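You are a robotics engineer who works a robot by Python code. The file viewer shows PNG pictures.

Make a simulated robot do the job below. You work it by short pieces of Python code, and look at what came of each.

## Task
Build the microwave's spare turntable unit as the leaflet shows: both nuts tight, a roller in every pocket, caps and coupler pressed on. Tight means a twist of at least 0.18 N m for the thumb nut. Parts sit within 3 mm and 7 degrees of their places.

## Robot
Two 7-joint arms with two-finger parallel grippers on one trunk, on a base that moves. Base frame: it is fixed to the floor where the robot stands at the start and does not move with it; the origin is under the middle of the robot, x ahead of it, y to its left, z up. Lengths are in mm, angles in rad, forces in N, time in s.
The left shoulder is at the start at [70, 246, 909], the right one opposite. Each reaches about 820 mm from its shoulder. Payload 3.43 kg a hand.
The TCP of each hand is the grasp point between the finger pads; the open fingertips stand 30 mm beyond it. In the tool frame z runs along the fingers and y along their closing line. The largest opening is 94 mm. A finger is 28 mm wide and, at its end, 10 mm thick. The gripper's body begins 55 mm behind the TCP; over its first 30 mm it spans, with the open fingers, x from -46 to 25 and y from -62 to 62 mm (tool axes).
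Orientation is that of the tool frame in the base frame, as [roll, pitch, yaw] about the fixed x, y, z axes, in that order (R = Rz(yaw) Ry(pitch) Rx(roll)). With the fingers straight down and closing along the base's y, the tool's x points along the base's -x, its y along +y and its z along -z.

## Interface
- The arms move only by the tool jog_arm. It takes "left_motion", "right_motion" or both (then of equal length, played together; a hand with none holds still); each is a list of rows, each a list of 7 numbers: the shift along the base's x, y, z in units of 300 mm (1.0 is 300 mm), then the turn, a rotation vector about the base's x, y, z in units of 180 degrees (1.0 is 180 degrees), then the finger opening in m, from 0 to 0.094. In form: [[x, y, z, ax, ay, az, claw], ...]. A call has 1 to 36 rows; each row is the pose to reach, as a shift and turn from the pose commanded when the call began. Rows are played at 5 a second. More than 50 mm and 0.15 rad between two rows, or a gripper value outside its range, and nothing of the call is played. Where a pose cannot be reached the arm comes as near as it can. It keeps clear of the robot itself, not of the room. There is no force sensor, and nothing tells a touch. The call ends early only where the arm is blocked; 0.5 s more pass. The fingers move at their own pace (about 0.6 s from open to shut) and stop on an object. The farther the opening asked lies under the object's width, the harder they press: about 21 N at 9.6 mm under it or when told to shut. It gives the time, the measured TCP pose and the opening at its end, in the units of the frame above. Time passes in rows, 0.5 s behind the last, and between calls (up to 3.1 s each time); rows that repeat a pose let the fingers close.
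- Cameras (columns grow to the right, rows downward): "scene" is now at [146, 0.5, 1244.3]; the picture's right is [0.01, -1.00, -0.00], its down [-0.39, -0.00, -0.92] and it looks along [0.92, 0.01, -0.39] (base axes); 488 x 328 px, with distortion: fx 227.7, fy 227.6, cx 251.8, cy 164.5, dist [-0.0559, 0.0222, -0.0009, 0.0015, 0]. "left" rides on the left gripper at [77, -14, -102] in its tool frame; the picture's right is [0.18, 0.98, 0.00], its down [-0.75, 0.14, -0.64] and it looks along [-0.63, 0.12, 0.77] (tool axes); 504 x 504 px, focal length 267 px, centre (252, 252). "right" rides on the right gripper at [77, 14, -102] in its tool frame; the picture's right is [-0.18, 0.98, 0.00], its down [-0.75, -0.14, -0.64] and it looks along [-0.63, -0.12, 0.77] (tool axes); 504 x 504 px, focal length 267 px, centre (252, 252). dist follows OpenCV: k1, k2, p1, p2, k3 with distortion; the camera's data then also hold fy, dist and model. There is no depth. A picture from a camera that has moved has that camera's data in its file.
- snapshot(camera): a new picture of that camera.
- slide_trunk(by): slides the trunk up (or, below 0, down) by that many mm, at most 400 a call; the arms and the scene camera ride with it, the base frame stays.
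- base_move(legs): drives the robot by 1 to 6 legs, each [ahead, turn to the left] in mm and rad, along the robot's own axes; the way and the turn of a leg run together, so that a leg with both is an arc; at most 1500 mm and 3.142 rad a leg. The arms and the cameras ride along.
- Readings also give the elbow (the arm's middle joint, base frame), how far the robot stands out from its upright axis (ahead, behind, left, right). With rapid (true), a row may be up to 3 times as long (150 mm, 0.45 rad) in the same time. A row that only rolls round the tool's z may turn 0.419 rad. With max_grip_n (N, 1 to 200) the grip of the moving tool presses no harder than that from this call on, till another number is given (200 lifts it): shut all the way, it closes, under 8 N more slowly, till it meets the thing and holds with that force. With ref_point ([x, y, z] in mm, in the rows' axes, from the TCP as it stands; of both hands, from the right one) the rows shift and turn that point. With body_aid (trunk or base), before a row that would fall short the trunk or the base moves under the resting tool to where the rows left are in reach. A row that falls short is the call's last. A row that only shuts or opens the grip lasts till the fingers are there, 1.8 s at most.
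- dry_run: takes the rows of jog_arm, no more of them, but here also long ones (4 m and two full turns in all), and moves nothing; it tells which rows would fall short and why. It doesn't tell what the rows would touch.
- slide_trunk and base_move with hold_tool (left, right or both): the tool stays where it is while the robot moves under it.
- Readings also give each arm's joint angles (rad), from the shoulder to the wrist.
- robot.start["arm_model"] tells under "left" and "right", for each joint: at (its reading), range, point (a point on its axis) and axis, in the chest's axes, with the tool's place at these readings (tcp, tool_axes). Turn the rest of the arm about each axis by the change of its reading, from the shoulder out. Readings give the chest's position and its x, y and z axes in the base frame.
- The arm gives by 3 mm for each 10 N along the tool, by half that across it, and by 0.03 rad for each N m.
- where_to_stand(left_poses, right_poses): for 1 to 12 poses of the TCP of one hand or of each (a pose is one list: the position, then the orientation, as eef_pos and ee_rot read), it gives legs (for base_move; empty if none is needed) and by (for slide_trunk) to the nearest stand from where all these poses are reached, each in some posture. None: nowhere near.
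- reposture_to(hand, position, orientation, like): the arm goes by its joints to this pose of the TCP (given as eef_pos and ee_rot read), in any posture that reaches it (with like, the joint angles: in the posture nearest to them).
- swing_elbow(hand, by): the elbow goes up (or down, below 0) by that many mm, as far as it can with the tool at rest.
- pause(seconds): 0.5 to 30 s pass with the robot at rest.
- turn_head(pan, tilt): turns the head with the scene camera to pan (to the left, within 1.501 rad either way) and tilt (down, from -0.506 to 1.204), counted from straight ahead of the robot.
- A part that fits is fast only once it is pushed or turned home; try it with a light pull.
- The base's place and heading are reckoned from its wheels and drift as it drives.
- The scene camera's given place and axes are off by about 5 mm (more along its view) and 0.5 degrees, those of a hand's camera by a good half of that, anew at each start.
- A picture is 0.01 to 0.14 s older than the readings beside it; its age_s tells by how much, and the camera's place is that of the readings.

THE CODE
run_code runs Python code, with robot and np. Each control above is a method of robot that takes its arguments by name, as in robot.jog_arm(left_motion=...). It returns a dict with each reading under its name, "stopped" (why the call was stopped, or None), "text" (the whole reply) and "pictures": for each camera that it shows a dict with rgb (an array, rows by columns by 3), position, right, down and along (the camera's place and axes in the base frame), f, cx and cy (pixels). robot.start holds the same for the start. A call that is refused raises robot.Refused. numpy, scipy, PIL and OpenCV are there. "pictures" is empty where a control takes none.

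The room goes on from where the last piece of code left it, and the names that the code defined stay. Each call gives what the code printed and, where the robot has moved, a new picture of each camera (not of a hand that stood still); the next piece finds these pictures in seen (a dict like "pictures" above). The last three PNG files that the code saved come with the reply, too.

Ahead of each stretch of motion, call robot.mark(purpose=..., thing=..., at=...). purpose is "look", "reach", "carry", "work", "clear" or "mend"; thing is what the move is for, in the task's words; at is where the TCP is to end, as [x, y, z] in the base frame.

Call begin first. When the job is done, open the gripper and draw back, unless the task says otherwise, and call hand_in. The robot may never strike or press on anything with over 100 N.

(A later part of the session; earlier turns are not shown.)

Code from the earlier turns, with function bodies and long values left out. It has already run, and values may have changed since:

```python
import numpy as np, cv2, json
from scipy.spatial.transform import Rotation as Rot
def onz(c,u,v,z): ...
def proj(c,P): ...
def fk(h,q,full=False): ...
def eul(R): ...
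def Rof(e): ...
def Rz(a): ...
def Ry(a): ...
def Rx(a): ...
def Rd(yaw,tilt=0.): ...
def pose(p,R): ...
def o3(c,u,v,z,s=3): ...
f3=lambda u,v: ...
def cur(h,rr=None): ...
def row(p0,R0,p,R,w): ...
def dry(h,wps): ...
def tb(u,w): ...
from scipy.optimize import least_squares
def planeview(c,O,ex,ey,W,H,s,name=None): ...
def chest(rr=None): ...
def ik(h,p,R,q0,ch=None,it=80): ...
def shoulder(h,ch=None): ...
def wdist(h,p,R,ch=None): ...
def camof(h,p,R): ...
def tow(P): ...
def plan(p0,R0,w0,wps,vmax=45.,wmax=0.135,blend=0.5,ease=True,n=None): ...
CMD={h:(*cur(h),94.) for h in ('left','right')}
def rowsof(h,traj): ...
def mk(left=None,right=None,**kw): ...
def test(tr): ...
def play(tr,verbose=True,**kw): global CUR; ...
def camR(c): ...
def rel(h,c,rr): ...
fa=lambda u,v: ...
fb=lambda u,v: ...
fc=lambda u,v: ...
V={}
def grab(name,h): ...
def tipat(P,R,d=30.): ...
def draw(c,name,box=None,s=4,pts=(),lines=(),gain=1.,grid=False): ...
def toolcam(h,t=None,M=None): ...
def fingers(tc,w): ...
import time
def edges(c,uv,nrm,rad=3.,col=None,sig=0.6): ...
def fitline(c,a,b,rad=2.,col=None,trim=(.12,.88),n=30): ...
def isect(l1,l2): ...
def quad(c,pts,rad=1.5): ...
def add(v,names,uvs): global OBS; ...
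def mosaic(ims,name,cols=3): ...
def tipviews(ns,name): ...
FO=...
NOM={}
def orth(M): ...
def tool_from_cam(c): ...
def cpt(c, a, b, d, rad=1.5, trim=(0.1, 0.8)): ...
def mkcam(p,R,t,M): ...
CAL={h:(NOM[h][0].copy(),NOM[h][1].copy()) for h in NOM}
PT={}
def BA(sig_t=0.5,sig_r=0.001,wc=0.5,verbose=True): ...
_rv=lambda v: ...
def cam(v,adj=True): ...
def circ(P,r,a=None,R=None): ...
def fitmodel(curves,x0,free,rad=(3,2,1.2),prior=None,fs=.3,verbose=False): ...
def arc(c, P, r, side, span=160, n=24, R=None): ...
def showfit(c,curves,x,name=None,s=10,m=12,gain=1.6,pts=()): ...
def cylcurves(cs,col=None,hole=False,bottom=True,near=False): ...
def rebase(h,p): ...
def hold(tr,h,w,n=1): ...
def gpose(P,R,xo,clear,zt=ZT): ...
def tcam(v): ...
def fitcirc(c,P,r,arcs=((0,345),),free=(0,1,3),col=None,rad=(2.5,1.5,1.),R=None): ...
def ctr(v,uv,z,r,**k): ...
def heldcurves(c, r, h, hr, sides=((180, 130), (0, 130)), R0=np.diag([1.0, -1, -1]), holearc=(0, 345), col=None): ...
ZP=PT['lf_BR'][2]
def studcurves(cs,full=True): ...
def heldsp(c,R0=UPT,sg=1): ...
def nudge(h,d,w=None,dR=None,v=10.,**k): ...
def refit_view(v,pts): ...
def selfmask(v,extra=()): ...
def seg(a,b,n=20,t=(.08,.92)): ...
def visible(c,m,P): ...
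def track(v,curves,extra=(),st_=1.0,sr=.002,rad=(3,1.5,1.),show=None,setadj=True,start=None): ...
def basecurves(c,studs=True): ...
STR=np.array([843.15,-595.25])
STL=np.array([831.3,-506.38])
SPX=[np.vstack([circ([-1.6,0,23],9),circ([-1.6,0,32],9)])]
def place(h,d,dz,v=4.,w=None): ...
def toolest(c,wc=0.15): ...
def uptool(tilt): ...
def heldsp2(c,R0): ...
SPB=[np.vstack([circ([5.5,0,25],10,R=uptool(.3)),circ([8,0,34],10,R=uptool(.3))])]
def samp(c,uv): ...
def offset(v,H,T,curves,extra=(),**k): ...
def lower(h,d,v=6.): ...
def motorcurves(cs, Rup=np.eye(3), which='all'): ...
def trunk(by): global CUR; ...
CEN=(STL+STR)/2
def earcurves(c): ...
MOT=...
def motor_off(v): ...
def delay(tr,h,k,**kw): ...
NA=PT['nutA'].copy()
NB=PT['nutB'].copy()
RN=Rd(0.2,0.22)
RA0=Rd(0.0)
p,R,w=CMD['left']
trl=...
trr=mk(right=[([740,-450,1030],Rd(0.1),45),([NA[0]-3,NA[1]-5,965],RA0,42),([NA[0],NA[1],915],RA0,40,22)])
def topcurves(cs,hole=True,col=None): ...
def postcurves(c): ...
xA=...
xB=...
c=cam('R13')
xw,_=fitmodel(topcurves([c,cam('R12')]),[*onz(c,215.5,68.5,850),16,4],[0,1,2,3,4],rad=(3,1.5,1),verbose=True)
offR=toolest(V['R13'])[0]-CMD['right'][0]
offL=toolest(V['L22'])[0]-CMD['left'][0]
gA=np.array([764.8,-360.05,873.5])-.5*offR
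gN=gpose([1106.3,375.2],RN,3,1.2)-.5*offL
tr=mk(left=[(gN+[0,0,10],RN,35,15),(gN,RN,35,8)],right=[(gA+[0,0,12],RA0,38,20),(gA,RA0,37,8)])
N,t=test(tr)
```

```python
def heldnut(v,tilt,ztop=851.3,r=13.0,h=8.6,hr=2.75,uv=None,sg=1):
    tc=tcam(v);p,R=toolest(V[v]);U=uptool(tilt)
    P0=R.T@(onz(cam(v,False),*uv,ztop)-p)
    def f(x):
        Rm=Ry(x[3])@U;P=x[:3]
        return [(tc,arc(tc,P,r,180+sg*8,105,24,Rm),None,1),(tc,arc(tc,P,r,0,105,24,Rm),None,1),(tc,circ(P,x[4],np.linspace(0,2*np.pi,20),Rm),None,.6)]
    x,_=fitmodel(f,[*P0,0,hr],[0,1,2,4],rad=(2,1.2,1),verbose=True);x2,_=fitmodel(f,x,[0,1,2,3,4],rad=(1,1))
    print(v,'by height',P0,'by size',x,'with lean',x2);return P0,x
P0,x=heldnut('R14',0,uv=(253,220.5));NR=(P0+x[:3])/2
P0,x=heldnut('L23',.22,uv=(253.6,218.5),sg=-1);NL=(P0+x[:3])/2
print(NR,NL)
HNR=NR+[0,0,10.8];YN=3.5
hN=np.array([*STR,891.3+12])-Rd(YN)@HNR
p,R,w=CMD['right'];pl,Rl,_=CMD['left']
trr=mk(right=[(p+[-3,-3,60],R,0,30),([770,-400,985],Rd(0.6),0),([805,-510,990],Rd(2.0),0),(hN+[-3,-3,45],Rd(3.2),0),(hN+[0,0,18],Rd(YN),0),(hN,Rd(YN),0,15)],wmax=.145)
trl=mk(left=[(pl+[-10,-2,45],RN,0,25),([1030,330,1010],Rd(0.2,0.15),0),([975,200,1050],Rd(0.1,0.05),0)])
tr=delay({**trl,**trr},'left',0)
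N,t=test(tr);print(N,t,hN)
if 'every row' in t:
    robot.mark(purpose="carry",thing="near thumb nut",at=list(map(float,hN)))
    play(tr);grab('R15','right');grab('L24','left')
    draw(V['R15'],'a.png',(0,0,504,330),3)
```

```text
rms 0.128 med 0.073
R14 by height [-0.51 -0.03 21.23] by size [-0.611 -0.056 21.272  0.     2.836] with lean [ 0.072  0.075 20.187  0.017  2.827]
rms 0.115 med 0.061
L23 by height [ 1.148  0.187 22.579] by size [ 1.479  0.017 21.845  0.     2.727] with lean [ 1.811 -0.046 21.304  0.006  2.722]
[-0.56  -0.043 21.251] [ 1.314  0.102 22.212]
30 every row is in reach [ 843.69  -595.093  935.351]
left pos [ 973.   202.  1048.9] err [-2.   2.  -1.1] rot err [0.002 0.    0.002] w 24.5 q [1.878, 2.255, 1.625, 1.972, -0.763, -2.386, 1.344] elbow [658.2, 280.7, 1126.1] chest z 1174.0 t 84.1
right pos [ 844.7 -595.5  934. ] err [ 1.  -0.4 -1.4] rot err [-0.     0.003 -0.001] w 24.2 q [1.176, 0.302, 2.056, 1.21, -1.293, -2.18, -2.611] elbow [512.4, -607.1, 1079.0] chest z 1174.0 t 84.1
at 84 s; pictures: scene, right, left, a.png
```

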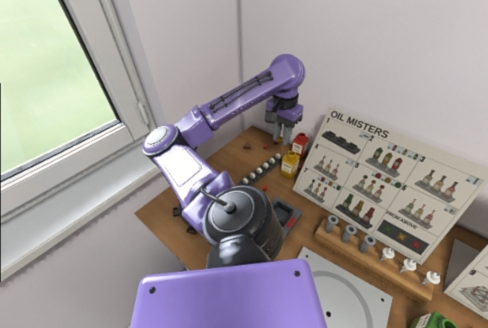

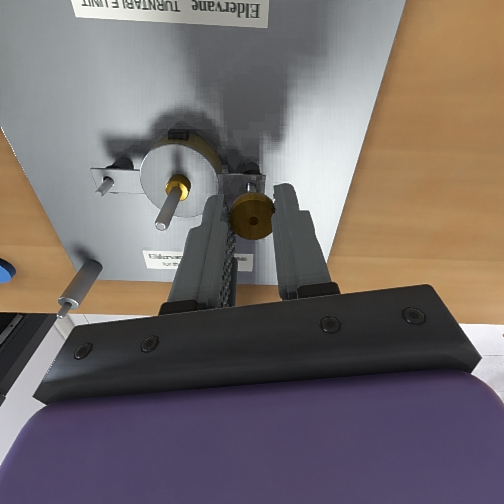

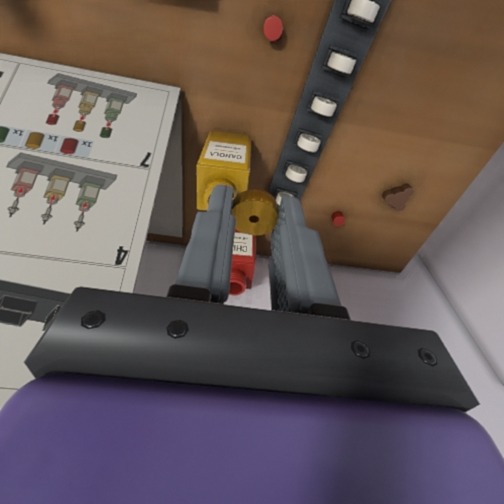

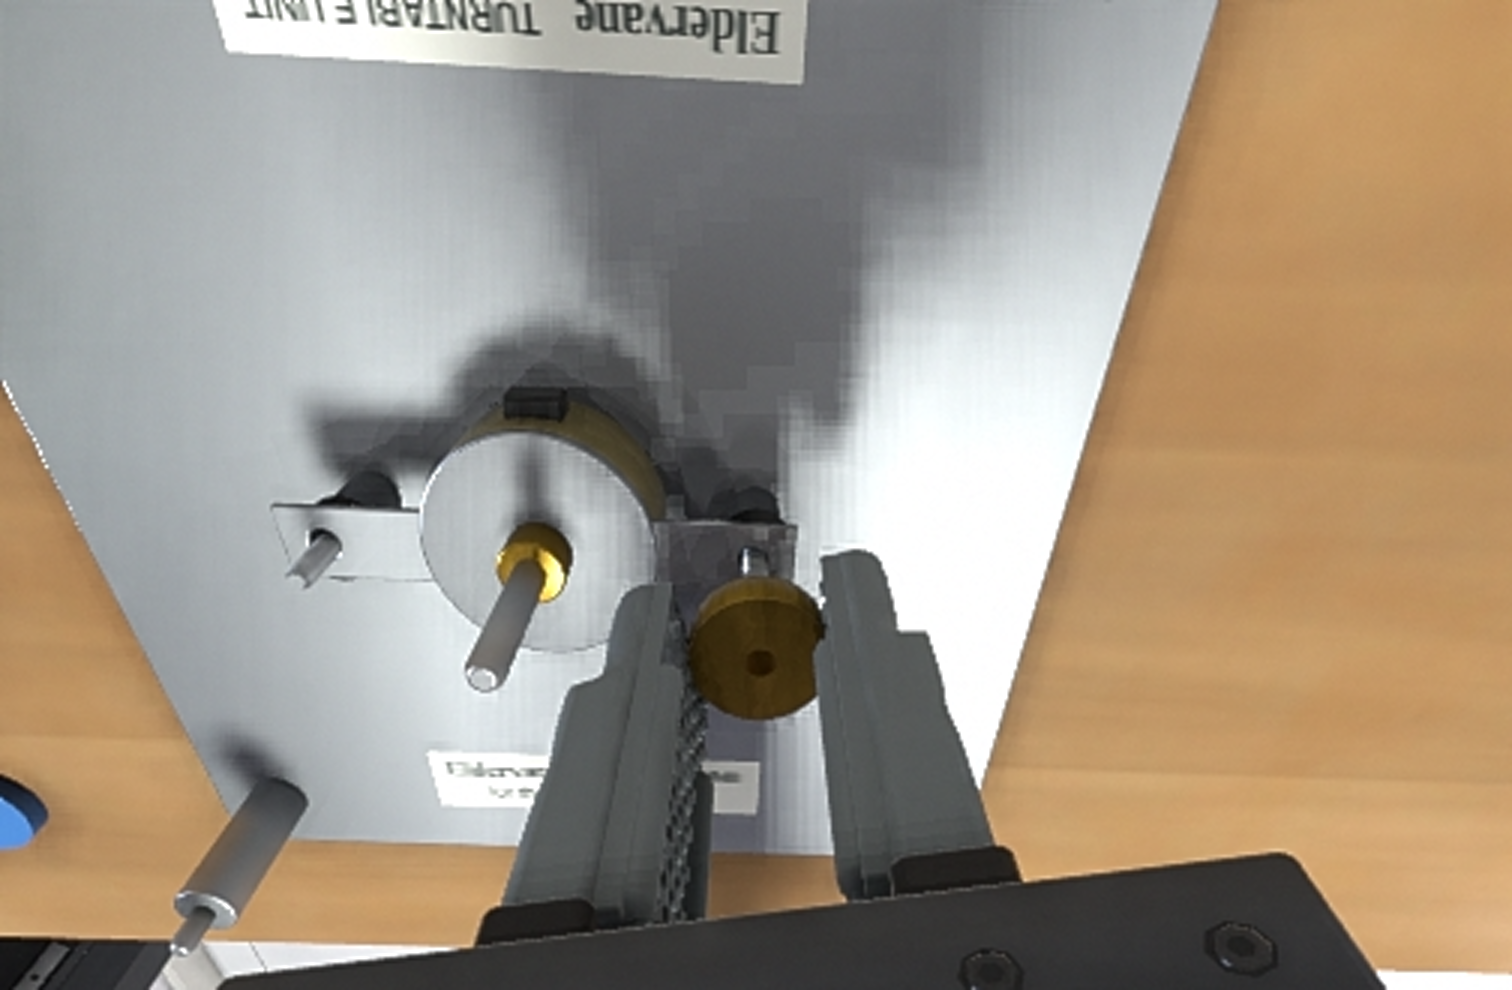

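```python
import scipy.sparse as sp
# base model: cx,cy,z,yaw, label half length, label inner, label outer, plate half, post offset, post r, stud half, stud r, post height, tilt x, tilt y
BM=np.array([837.3,-550.85,848.66,0.132,50.1,78.7,100.9,119.7,100.2,8.9,44.83,5.95,42.,0,0])
def bframe(b): return b[:3],Rx(b[13])@Ry(b[14])@Rz(b[3])
def bcurves(b,cpos,parts='lpqs'):
    P,R=bframe(b);W=lambda a:P+np.array(a,float)@R.T;o=[];cc={'position':cpos}
    if 'l' in parts:
        for s in (-1,1):
            q=[W([s*b[5],-b[4],0]),W([s*b[5],b[4],0]),W([s*b[6],b[4],0]),W([s*b[6],-b[4],0])]
            for i in range(4): o.append((seg(q[i],q[(i+1)%4],24 if i%2==0 else 7,(.04,.96) if i%2==0 else (.15,.85)),None,1.))
    if 'p' in parts:
        for ax in (0,1):
            for s in (-1,1):
                n=s*R[:,ax];t=R[:,1-ax]
                if (cpos-(P+n*b[7]))@n<-8: o.append((seg(P+n*b[7]-t*b[7],P+n*b[7]+t*b[7],30,(.03,.97)),None,.5))
    if 'q' in parts:
        for sx in (-1,1):
            for sy in (-1,1): o.append((arc(cc,W([sx*b[8],sy*b[8],0]),b[9],0,130,12),None,.7))
    if 's' in parts:
        for s in (-1,1): o.append((arc(cc,W([0,s*b[10],0]),b[11],0,140,10),None,.7))
    return o
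def runs(c,m,P):
    ok=visible(c,m,P);idx=np.where(ok)[0]
    return [r for r in np.split(idx,np.where(np.diff(idx)>1)[0]+1) if len(r)>=3]
NUTX=[np.vstack([circ([0,0,20],14),circ([0,0,32],14)])]
VIEWS={'R1':('lpq',()),'L1':('lpq',()),'R3':('lpqs',()),'R4':('lpq',()),'R5':('lpq',SPX),'R6':('lpqs',SPX),'R7':('lpqs',SPX),'R9':('lpqs',()),'R10':('lpq',()),'R12':('lpq',()),'R13':('pq',()),'R15':('lpq',NUTX),
 'L7':('lpqs',SPB),'L9':('lpqs',SPB),'L16':('lpqs',()),'L19':('lpq',MOT),'L21':('lpq',MOT)}
def bigBA(views,b0,free):
    vs=list(views);T={v:toolest(V[v],.25) for v in vs};M={v:selfmask(v,views[v][1]) for v in vs}
    cal0=np.concatenate([np.r_[CAL[h][0]-NOM[h][0],Rot.from_matrix(CAL[h][1]@NOM[h][1].T).as_rotvec()*1e3] for h in ('left','right')])
    dv0=np.concatenate([np.r_[V[v]['adj'][0]-T[v][0],Rot.from_matrix(V[v]['adj'][1]@T[v][1].T).as_rotvec()*1e3] if 'adj' in V[v] else np.zeros(6) for v in vs])
    x=np.r_[cal0,[-.1,1,-.3,-.1],np.zeros(6),b0[free],dv0];nb=len(free);o_=22+nb
    def un(x):
        cal={h:(NOM[h][0]+x[6*i:6*i+3],_rv(x[6*i+3:6*i+6]*1e-3)@NOM[h][1]) for i,h in enumerate(('left','right'))}
        b=b0.copy();b[free]=x[22:o_];return cal,x[12:16],x[16:22],b,x[o_:].reshape(-1,6)
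    def cams(x):
        cal,g,lo,b,dv=un(x);out={}
        for i,v in enumerate(vs):
            c=mkcam(T[v][0]+dv[i,:3],_rv(dv[i,3:]*1e-3)@T[v][1],*cal[V[v]['hand']]);c['rgb']=V[v]['rgb'];out[v]=c
        return out
    for rd in (3,1.5,1):
        cs=cams(x);b=un(x)[3];data={};pos={v:cs[v]['position'] for v in vs}
        for v in vs:
            L=[];off=0;c=cs[v]
            for P,col,wt in bcurves(b,pos[v],views[v][0]):
                for r_ in runs(c,M[v],P):
                    uv=proj(c,P[r_]);tg=np.gradient(uv,axis=0);tg/=np.linalg.norm(tg,axis=1)[:,None];nr=np.stack([-tg[:,1],tg[:,0]],1)
                    e,g=edges(c,uv,nr,rd);L.append((r_+off,e,nr,wt*np.clip(g/12,0,1)*(g>3)))
                off+=len(P)
            data[v]=[np.concatenate(k) for k in zip(*L)]
        def res(x):
            cal,g,lo,b,dv=un(x);cs=cams(x);isl=np.array([V[v]['hand']=='left' for v in vs])[:,None]
            r=[x[[0,1,2,6,7,8]]/2.,x[[3,4,5,9,10,11]]/4,g/[2,2,.5,.5],lo/[1,1,1,2,2,2],((dv-isl*lo)/[.6,.6,.6,1.2,1.2,1.2]).ravel(),b[13:]/.001]
            for h,w,s,sx,u,v in FO: r.append((proj(mkcam(np.zeros(3),np.eye(3),*cal[h]),[sx*(14+g[0])+g[3],s*(w/2+g[1]),30+g[2]])-[u,v])/.4)
            for v in vs:
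                P=np.vstack([q[0] for q in bcurves(b,pos[v],views[v][0])]);i,e,nr,w=data[v]
                d=((proj(cs[v],P[i])-e)*nr).sum(1)*w/.2;r.append(np.sign(d)*np.sqrt(np.log1p(d*d))*.5)
            return np.concatenate(r)
        f=least_squares(res,x,x_scale='jac',max_nfev=15);x=f.x
    cal,g,lo,b,dv=un(x);sd=np.sqrt(np.diag(np.linalg.inv(f.jac.T@f.jac)))
    print('left',x[:6].round(2),sd[:6].round(2));print('right',x[6:12].round(2),sd[6:12].round(2));print('finger',g,'left frame offset',lo);print('base',b,sd[22:o_].round(2))
    for i,v in enumerate(vs):print(v,dv[i].round(2),len(data[v][0]))
    return cal,b,{v:(T[v][0]+dv[i,:3],_rv(dv[i,3:]*1e-3)@T[v][1]) for i,v in enumerate(vs)}
t0=time.time();cal,b,adj=bigBA(VIEWS,BM,[0,1,2,3,4,5,6,7,8,9,10,11,13,14]);print(time.time()-t0)
```

```text
Traceback (most recent call last):
  File "code58", line 65, in <module>
    t0=time.time();cal,b,adj=bigBA(VIEWS,BM,[0,1,2,3,4,5,6,7,8,9,10,11,13,14]);print(time.time()-t0)
                             ~~~~~^^^^^^^^^^^^^^^^^^^^^^^^^^^^^^^^^^^^^^^^^^^^
  File "code58", line 60, in bigBA
    f=least_squares(res,x,x_scale='jac',max_nfev=15);x=f.x
  File "code58", line 58, in res
    d=((proj(cs[v],P[i])-e)*nr).sum(1)*w/.2;r.append(np.sign(d)*np.sqrt(np.log1p(d*d))*.5)
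                   ~^^^
IndexError: index 292 is out of bounds for axis 0 with size 282
at 84 s; pictures: none, as the robot has not moved
```

```python
BREF=BM.copy()
def bcurves(b,cpos,parts='lpqs'):
    P,R=bframe(b);P_,R_=bframe(BREF);W=lambda a:P+np.array(a,float)@R.T;o=[];cc={'position':cpos}
    if 'l' in parts:
        for s in (-1,1):
            q=[W([s*b[5],-b[4],0]),W([s*b[5],b[4],0]),W([s*b[6],b[4],0]),W([s*b[6],-b[4],0])]
            for i in range(4): o.append((seg(q[i],q[(i+1)%4],24 if i%2==0 else 7,(.04,.96) if i%2==0 else (.15,.85)),None,1.))
    if 'p' in parts:
        for ax in (0,1):
            for s in (-1,1):
                n=s*R[:,ax];t=R[:,1-ax]
                if (cpos-P_)@(s*R_[:,ax])<110: o.append((seg(P+n*b[7]-t*b[7],P+n*b[7]+t*b[7],30,(.03,.97)),None,.5))
    if 'q' in parts:
        for sx in (-1,1):
            for sy in (-1,1): o.append((arc(cc,W([sx*b[8],sy*b[8],0]),b[9],0,130,12),None,.7))
    if 's' in parts:
        for s in (-1,1): o.append((arc(cc,W([0,s*b[10],0]),b[11],0,140,10),None,.7))
    return o
t0=time.time();cal,b,adj=bigBA(VIEWS,BM,[0,1,2,3,4,5,6,7,8,9,10,11,13,14]);print(time.time()-t0)
```

```text
left [ 0.62 -0.31  3.21  5.08  2.82  0.56] [0.35 0.26 0.62 1.4  1.46 1.4 ]
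right [ 0.75 -0.93  2.1   0.    1.18 -4.23] [0.32 0.17 0.62 0.78 0.95 1.14]
finger [-0.117  0.961 -0.24  -0.184] left frame offset [-0.095 -0.195  0.16  -0.048  1.705  2.851]
base [ 837.987 -550.35   847.924    0.132   50.179   79.066  101.186  119.578  100.046    8.048   44.988    6.022   42.       0.       0.   ] [0.28 0.22 0.67 0.   0.07 0.09 0.11 0.14 0.12 0.06 0.09 0.06 0.   0.  ]
R1 [ 0.24  0.27  0.04  0.7  -0.83 -0.22] 200
L1 [-0.39 -0.03  0.56 -0.13  2.39  3.26] 245
R3 [ 0.05 -0.29  0.03 -0.5  -0.36 -0.06] 224
R4 [ 0.13  0.07  0.06  0.24  0.05 -0.47] 51
R5 [-0.36  0.25 -0.33 -0.07  0.06  0.25] 31
R6 [ 0.42 -0.44  0.26 -0.51 -0.1   0.02] 130
R7 [ 0.26 -0.56  0.64  0.16 -0.34 -0.53] 129
R9 [-0.16  0.68  0.28  0.3   0.04  0.1 ] 96
R10 [-0.1  -0.15 -0.12 -0.14  0.54  0.07] 145
R12 [ 0.31  0.32 -0.4  -0.11  0.01 -0.1 ] 200
R13 [-0.21  0.05 -0.31  0.41  0.28  0.02] 19
R15 [-0.54 -0.15 -0.21 -0.27 -0.12 -0.11] 111
L7 [-0.49 -0.99  0.35 -0.    1.32  1.62] 141
L9 [ 0.62 -0.37 -0.6  -0.09  1.55  1.91] 134
L16 [-0.57 -0.34  0.36  0.15  1.46  3.78] 146
L19 [ 0.31  0.12  0.26 -0.35  2.17  4.01] 156
L21 [-0.09  0.37  0.09  0.13  1.94  3.55] 106
95.75189161300659
at 84 s; pictures: none, as the robot has not moved
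```

```python
CAL.update(cal);BM=b.copy()
for v in adj:V[v]['adj']=adj[v]
def bpt(x,y,z=0.): P,R=bframe(BM);return P+R@np.array([x,y,z],float)
def setbase():
    global STL,STR,CEN,ZP
    ZP=BM[2];STL=bpt(0,45)[:2];STR=bpt(0,-45)[:2];CEN=BM[:2].copy()
setbase();ZS=ZP+42.7;ZT=839.8
def bc(v,parts='lpq'): return bcurves(BM,cam(v,False)['position'],parts)
P0,x=heldnut('R14',0,ztop=850.6,uv=(253,220.5));NR=(P0+x[:3])/2
P0,x=heldnut('L23',.22,ztop=850.6,uv=(253.6,218.5),sg=-1);NL=(P0+x[:3])/2
HNR=NR+[0,0,10.8]
d=offset('R15',HNR,[*STR,ZS+2.5],bc('R15'),NUTX)
play(lower('right',d));grab('R16','right')
d=offset('R16',HNR,[*STR,ZS],bc('R16'),NUTX)
draw(V['R16'],'a.png',(205,160,300,250),10,gain=1.5);
```

```text
rms 0.126 med 0.07
R14 by height [-1.006 -0.112 21.928] by size [-0.787 -0.083 21.477  0.     2.836] with lean [-0.101  0.048 20.387  0.017  2.827]
rms 0.118 med 0.069
L23 by height [ 0.624  0.246 23.412] by size [ 1.421 -0.017 21.939  0.     2.726] with lean [ 1.693 -0.069 21.497  0.005  2.722]
R15 track [-0.75 -0.32 -0.27 -0.44 -0.52 -0.29] 110 adj-cmd [ 0.03 -1.07 -1.66] to go [ 1.08  1.46 -8.07]
right pos [ 845.5 -594.8  925.9] err [ 0.7 -1.2 -1.4] rot err [-0.002  0.003 -0.001] w 24.2 q [1.168, 0.297, 2.047, 1.203, -1.314, -2.155, -2.625] elbow [512.1, -607.7, 1075.0] chest z 1173.9 t 85.2
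R16 track [-0.34  0.38 -0.12  0.48 -1.3  -0.3 ] 110 adj-cmd [ 0.31 -0.77 -1.39] to go [-0.29 -0.29 -2.77]
at 85 s; pictures: scene, right, a.png
```

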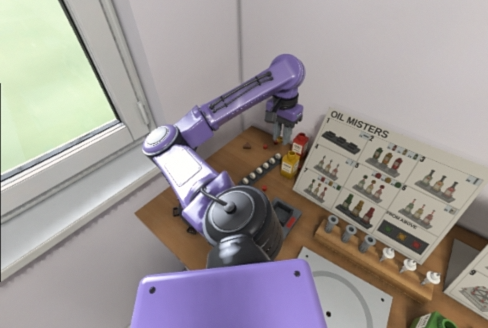

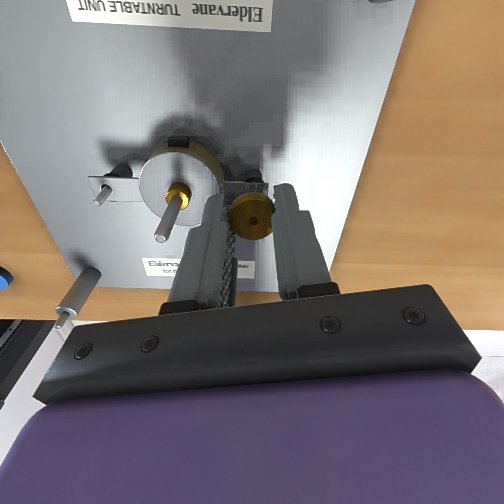

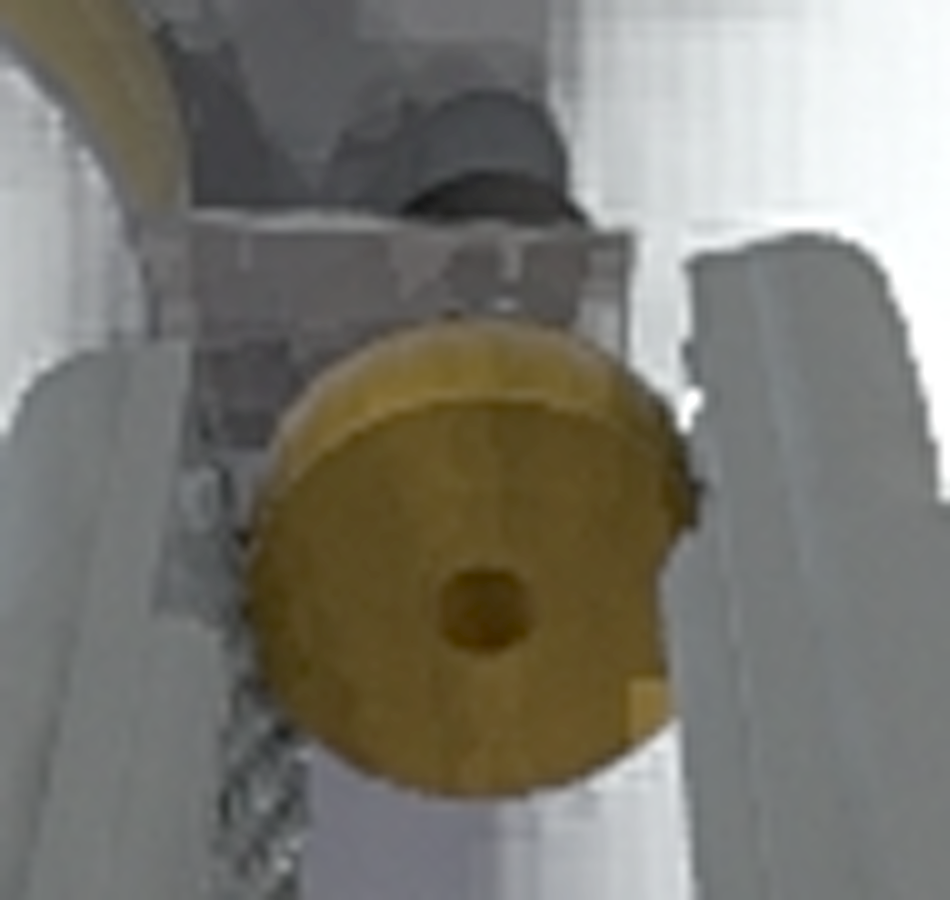

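```python
play(place('right',d,-8,v=2.5));grab('R17','right')
d=offset('R17',HNR,[*STR,ZS],bc('R17'),NUTX)
draw(V['R17'],'a.png',(205,160,300,250),10,gain=1.5);
```

```text
right pos [ 844.3 -593.6  918.6] err [-0.2  0.3 -0.7] rot err [-0.     0.003 -0.001] w 24.2 q [1.157, 0.297, 2.04, 1.196, -1.332, -2.131, -2.642] elbow [515.0, -606.2, 1071.6] chest z 1173.9 t 86.4
R17 track [-0.03 -0.91 -0.67  0.2  -3.56  0.65] 107 adj-cmd [-0.24 -0.96 -1.58] to go [0.49 0.16 5.42]
at 86 s; pictures: scene, right, a.png
```

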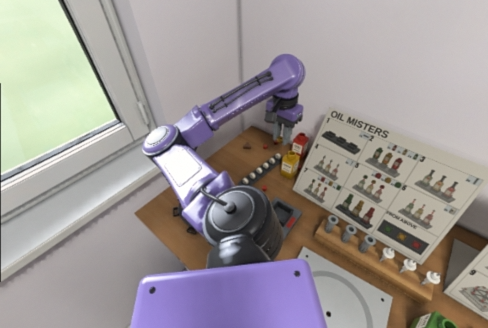

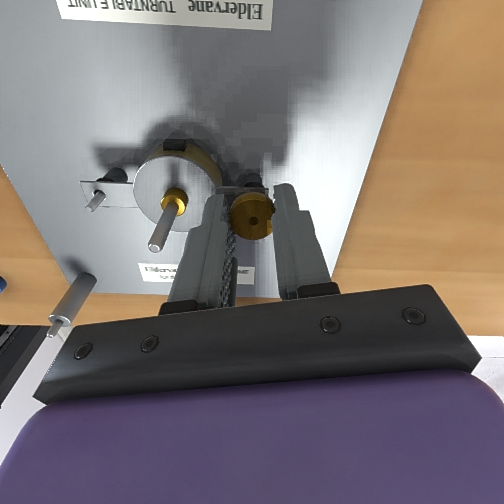

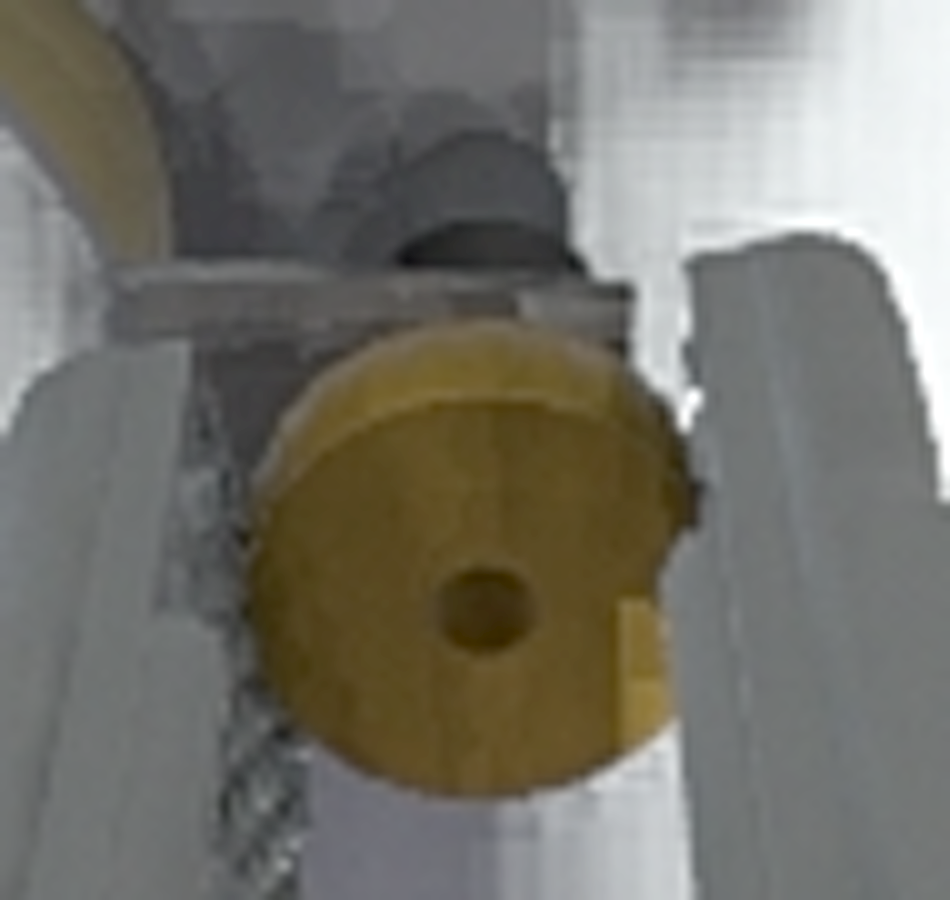

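```python
play(place('right',d*.7,-7,v=2.5));grab('R18','right')
d=offset('R18',HNR,[*STR,ZS],bc('R18'),NUTX)
draw(V['R18'],'a.png',(205,160,300,250),10,gain=1.5);
```

```text
right pos [ 844.  -594.9  911. ] err [-0.8 -1.1 -1.3] rot err [-0.002  0.003 -0.003] w 24.3 q [1.126, 0.286, 2.068, 1.189, -1.374, -2.128, -2.658] elbow [507.7, -603.4, 1069.4] chest z 1178.4 t 87.3
R18 track [-0.29 -0.12  0.4   0.72 -1.9   0.36] 101 adj-cmd [-0.92 -1.33 -0.86] to go [ 0.85  0.44 11.7 ]
at 87 s; pictures: scene, right, a.png
```

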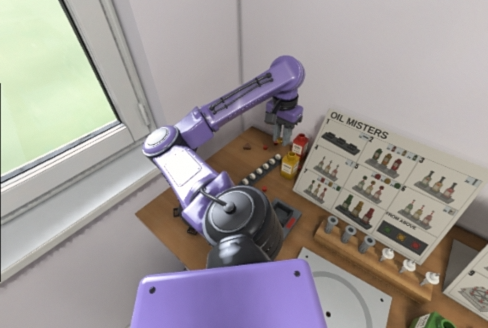

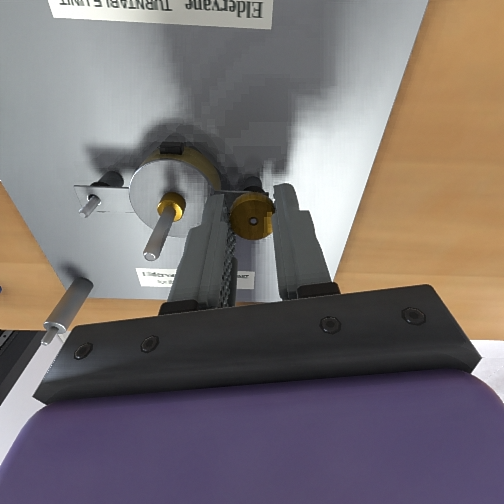

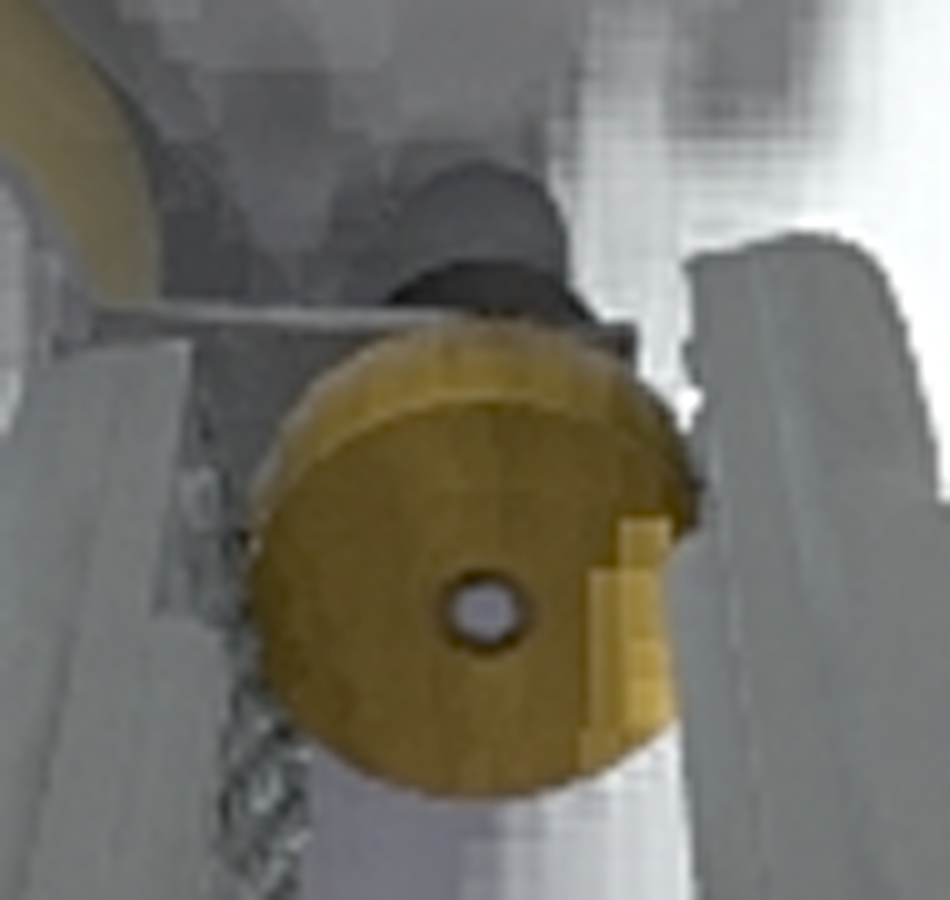

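```python
def twist(h,ang,dz=0.,step=0.3,c=(0,0,0),w=None,pre=0.):
    p,R,w0=CMD[h];w=w0 if w is None else w;C=p+R@np.array(c,float);n=int(np.ceil(abs(ang)/step))+1
    vv=np.ones(n);vv[0]=vv[-1]=.5;s=np.cumsum(vv)/vv.sum();o=[]
    if pre:o.append((p+[0,0,pre],R,w))
    for t in s:
        A=Rz(ang*t);o.append((C+A@(p-C)+[0,0,pre+dz*t],A@R,w))
    return {h:o}
robot.mark(purpose="work",thing="near thumb nut",at=[844,-595,908])
tr=twist('right',-2.9,dz=-0.8,pre=-1.8,step=.3);print(test(tr))
try: play(tr)
except robot.Refused as e:
    print(e);play(twist('right',-2.9,dz=-0.8,pre=-1.8,step=.145))
grab('R19','right')
d=offset('R19',HNR,[*STR,ZS],bc('R19'),NUTX)
draw(V['R19'],'a.png',(205,160,300,250),10,gain=1.5);
```

```text
(12, 'every row is in reach')
right pos [ 843.7 -595.1  910.5] err [-1.1 -1.3  0.8] rot err [-0.004  0.003  0.001] w 24.2 q [1.26, 0.337, 1.836, 1.185, -1.262, -1.962, 0.195] elbow [510.8, -615.4, 1097.3] chest z 1178.5 t 90.2
R19 track [0.46 0.37 0.02 0.57 1.26 1.18] 107 adj-cmd [-0.7  -1.18  0.99] to go [-0.88 -0.31 12.46]
at 90 s; pictures: scene, right, a.png
```

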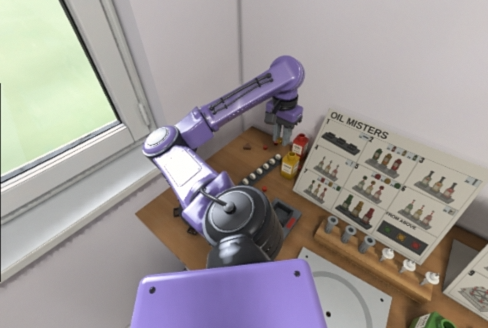

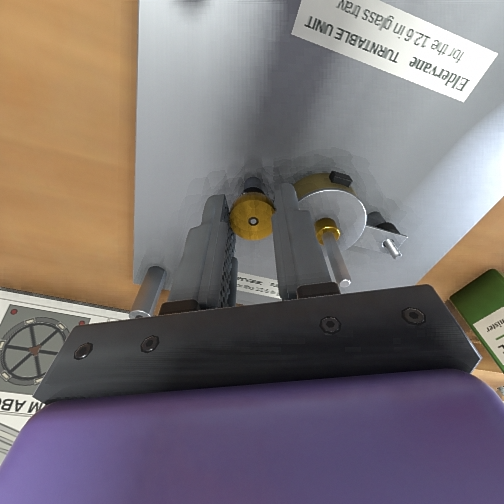

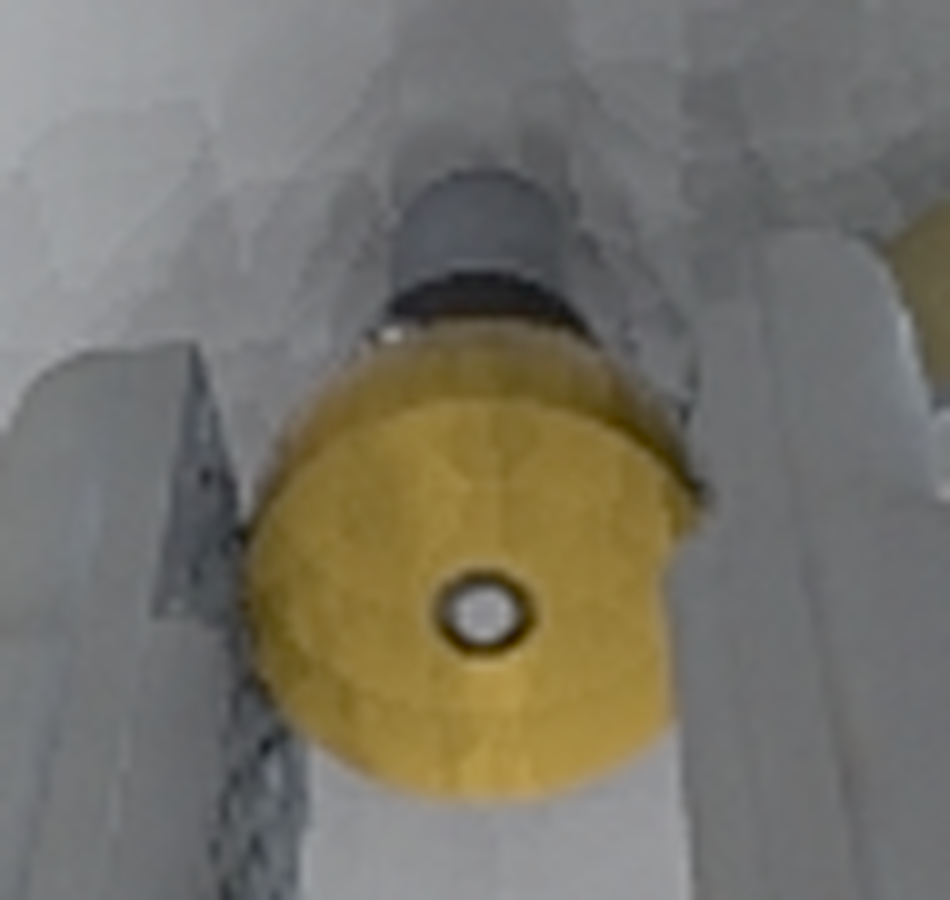

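```python
HNR=np.array([0,0,20.4])
tr=twist('right',-2.7,dz=-0.7,step=.3);print(test(tr))
play(tr);grab('R20','right')
d=offset('R20',HNR,[*STR,ZS],bc('R20'),NUTX)
draw(V['R20'],'a.png',(205,160,300,250),10,gain=1.5);
```

```text
(11, 'every row is in reach')
right pos [ 845.2 -595.   911.6] err [ 0.4 -1.2  2.6] rot err [-0.002 -0.004  0.004] w 24.2 q [1.428, 0.361, 1.569, 1.189, -1.127, -1.773, 2.833] elbow [514.4, -625.4, 1134.3] chest z 1175.2 t 92.9
R20 track [-1.09 -0.16 -1.26 -0.52  1.06  0.01] 125 adj-cmd [-0.95 -1.23  1.  ] to go [-0.03  0.12  1.04]
at 93 s; pictures: scene, right, a.png
```

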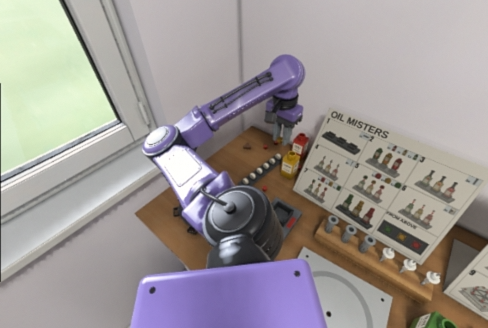

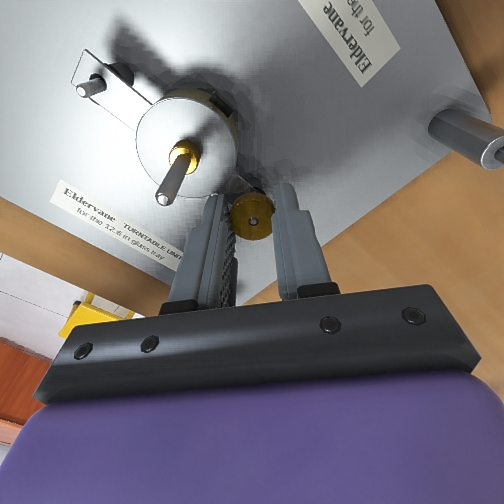

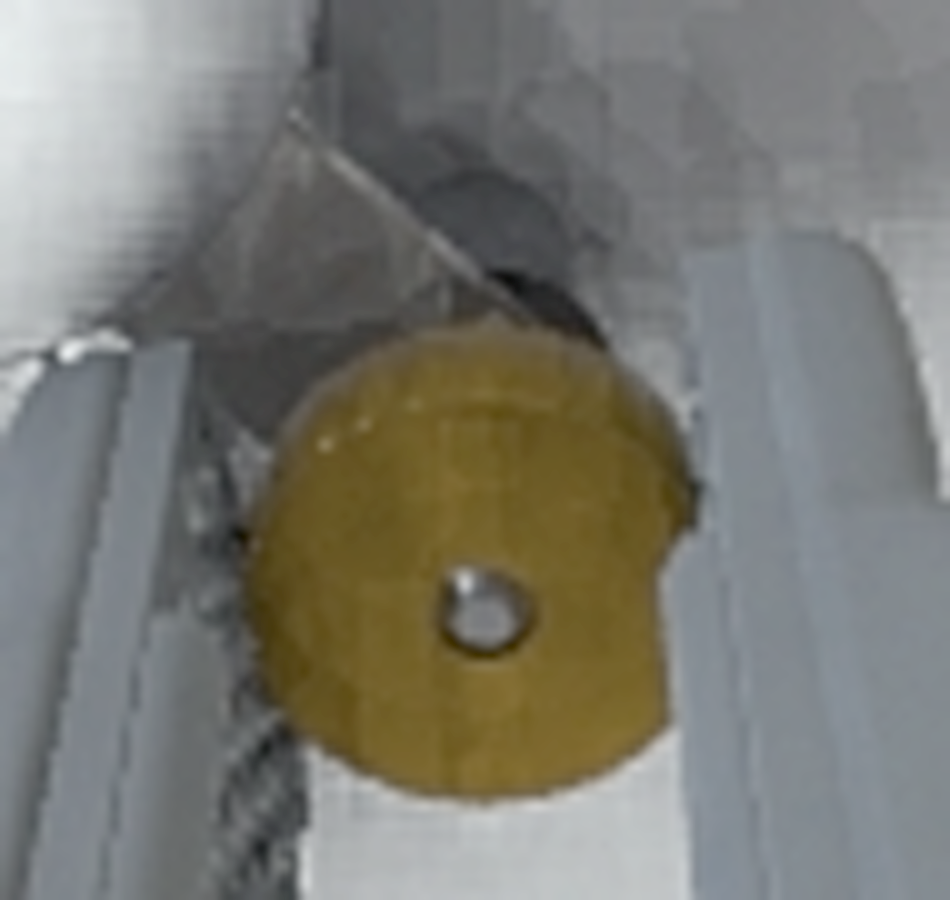

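```python
def regrip(h,ang,dz=0.,wo=31.,dxy=(0,0)):
    p,R,w=CMD[h];p=p+[dxy[0],dxy[1],dz];o=[(CMD[h][0],R,wo),(p,R,wo)];n=int(np.ceil(abs(ang)/.41))
    for k in range(1,n+1):o.append((p,Rz(ang*k/n)@R,wo))
    o+=[o[-1],(p,o[-1][1],0)]
    return {h:o}
play(regrip('right',5.6,dz=1.8));grab('R21','right')
d=offset('R21',HNR,[*STR,ZS],bc('R21'),NUTX)
def nuttop(v,P,z0,sg=1):
    c=cam(v)
    f=lambda x:[(c,arc(c,np.array([P[0],P[1],x[0]]),13.0,180+sg*8,105),None,1),(c,arc(c,np.array([P[0],P[1],x[0]]),13.0,0,105),None,1)]
    return fitmodel(f,[z0],[0],rad=(2.5,1.2,1))[0][0]
for v,z0 in (('R18',891),('R19',890.3),('R20',889.6),('R21',889.6)):print(v,nuttop(v,STR,z0))
play(twist('right',-2.8,dz=-1.2,step=.3));grab('R22','right')
d=offset('R22',HNR,[*STR,ZS],bc('R22'),NUTX);print(nuttop('R22',STR,889))
draw(V['R22'],'a.png',(205,160,300,250),10,gain=1.5);
```

```text
right pos [ 845.8 -595.   908.5] err [ 1.  -1.2 -2.3] rot err [-0.003 -0.002 -0.002] w 23.9 q [1.121, 0.286, 2.065, 1.189, -1.384, -2.117, -2.665] elbow [508.7, -605.1, 1069.7] chest z 1178.6 t 97.5
R21 track [-0.94  0.4   0.71  0.33 -0.88  0.45] 92 adj-cmd [-0.26 -1.01 -1.54] to go [-0.7  -0.09  1.78]
R18 891.1136999244454
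R19 890.4959520926483
R20 889.8822214910053
R21 890.3436715511077
right pos [ 841.7 -594.8  909.2] err [-3.1 -1.  -0.4] rot err [-0.001  0.003 -0.   ] w 23.8 q [1.239, 0.333, 1.864, 1.185, -1.279, -1.979, 0.103] elbow [507.9, -618.4, 1095.9] chest z 1178.5 t 100.2
R22 track [ 1.84 -0.38 -0.49  0.02  1.78  2.13] 118 adj-cmd [-1.21 -1.6  -1.03] to go [0.4  0.49 2.47]
889.7376758543735
at 100 s; pictures: scene, right, a.png
```

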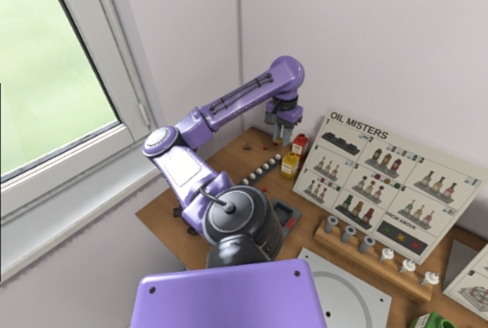

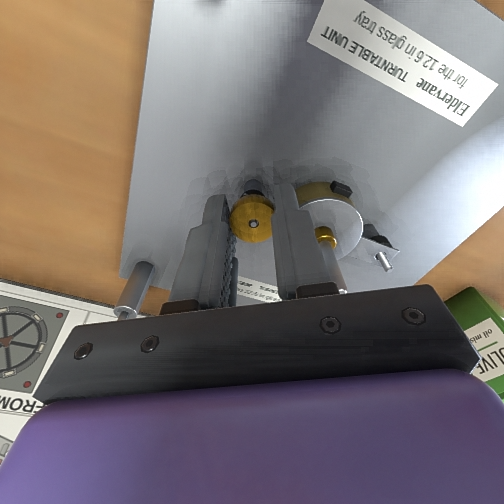

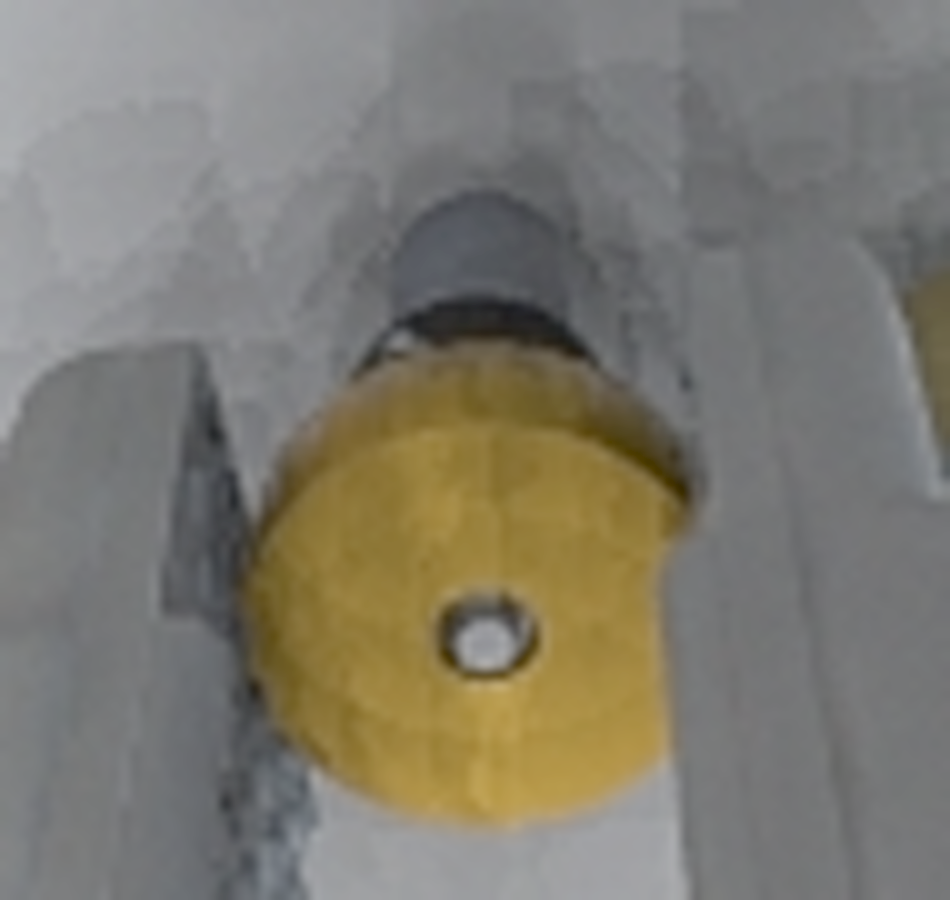

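```python
play(twist('right',-2.75,dz=-0.9,step=.3));grab('R23','right')
d=offset('R23',HNR,[*STR,ZS],bc('R23'),NUTX);print(nuttop('R23',STR,889))
draw(V['R23'],'a.png',(205,160,300,250),10,gain=1.5);
```

```text
right pos [ 843.2 -593.7  909.2] err [-1.6  0.1  0.5] rot err [0.003 0.001 0.002] w 23.8 q [1.433, 0.358, 1.566, 1.185, -1.114, -1.778, 2.784] elbow [513.7, -625.0, 1132.7] chest z 1172.6 t 102.9
R23 track [ 0.78 -0.86 -0.83 -0.59  1.02  0.18] 129 adj-cmd [-0.6  -0.93 -0.58] to go [-0.26 -0.28  2.92]
889.1897713971345
at 103 s; pictures: scene, right, a.png
```

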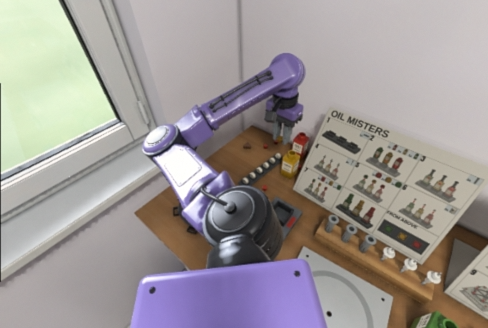

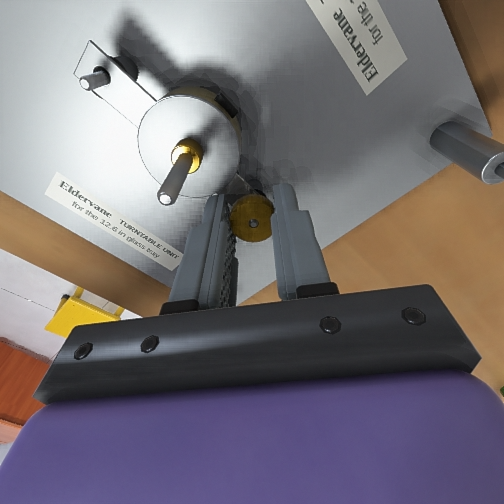

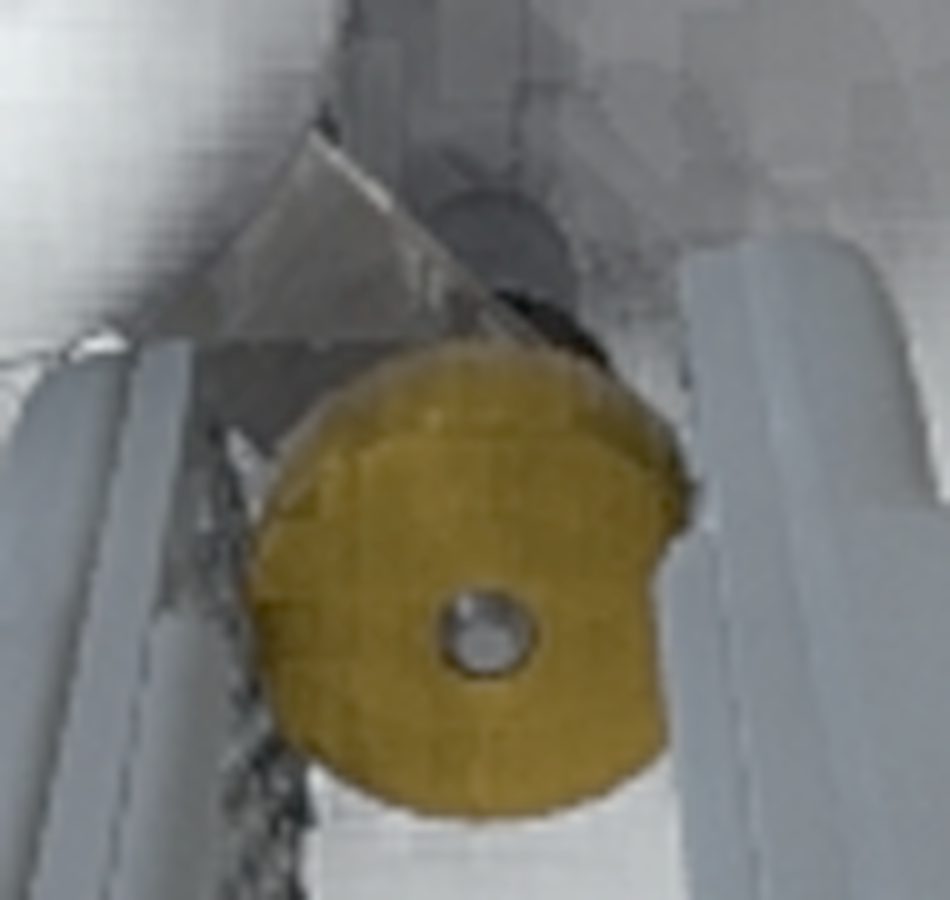

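```python
play(regrip('right',5.6,dz=3.0,dxy=(-.2,-.1)));grab('R24','right')
d=offset('R24',HNR,[*STR,ZS],bc('R24'),NUTX);print(nuttop('R24',STR,889.3))
play(twist('right',-2.8,dz=-1.2,step=.3));grab('R25','right')
d=offset('R25',HNR,[*STR,ZS],bc('R25'),NUTX);print(nuttop('R25',STR,888.7))
draw(V['R25'],'a.png',(205,160,300,250),10,gain=1.5);
```

```text
right pos [ 844.4 -595.2  910.2] err [-0.2 -1.3 -1.5] rot err [-0.003 -0.     0.006] w 24.3 q [1.131, 0.29, 2.07, 1.197, -1.36, -2.145, -2.702] elbow [508.7, -606.5, 1063.8] chest z 1170.7 t 107.9
R24 track [-0.24  0.15 -0.18 -0.18 -0.45  0.39] 98 adj-cmd [-0.62 -1.18 -1.76] to go [-0.1   0.2   1.09]
889.640921428297
right pos [ 844.  -595.7  909.8] err [-0.6 -1.8 -0.7] rot err [0.001 0.003 0.001] w 24.3 q [1.258, 0.335, 1.857, 1.187, -1.253, -1.988, 0.058] elbow [511.4, -616.1, 1092.5] chest z 1172.5 t 110.6
R25 track [-0.    0.45 -0.26  1.02  1.36  2.56] 121 adj-cmd [-0.61 -1.32 -1.09] to go [-0.01  0.22  1.63]
889.0526807944927
at 111 s; pictures: scene, right, a.png
```

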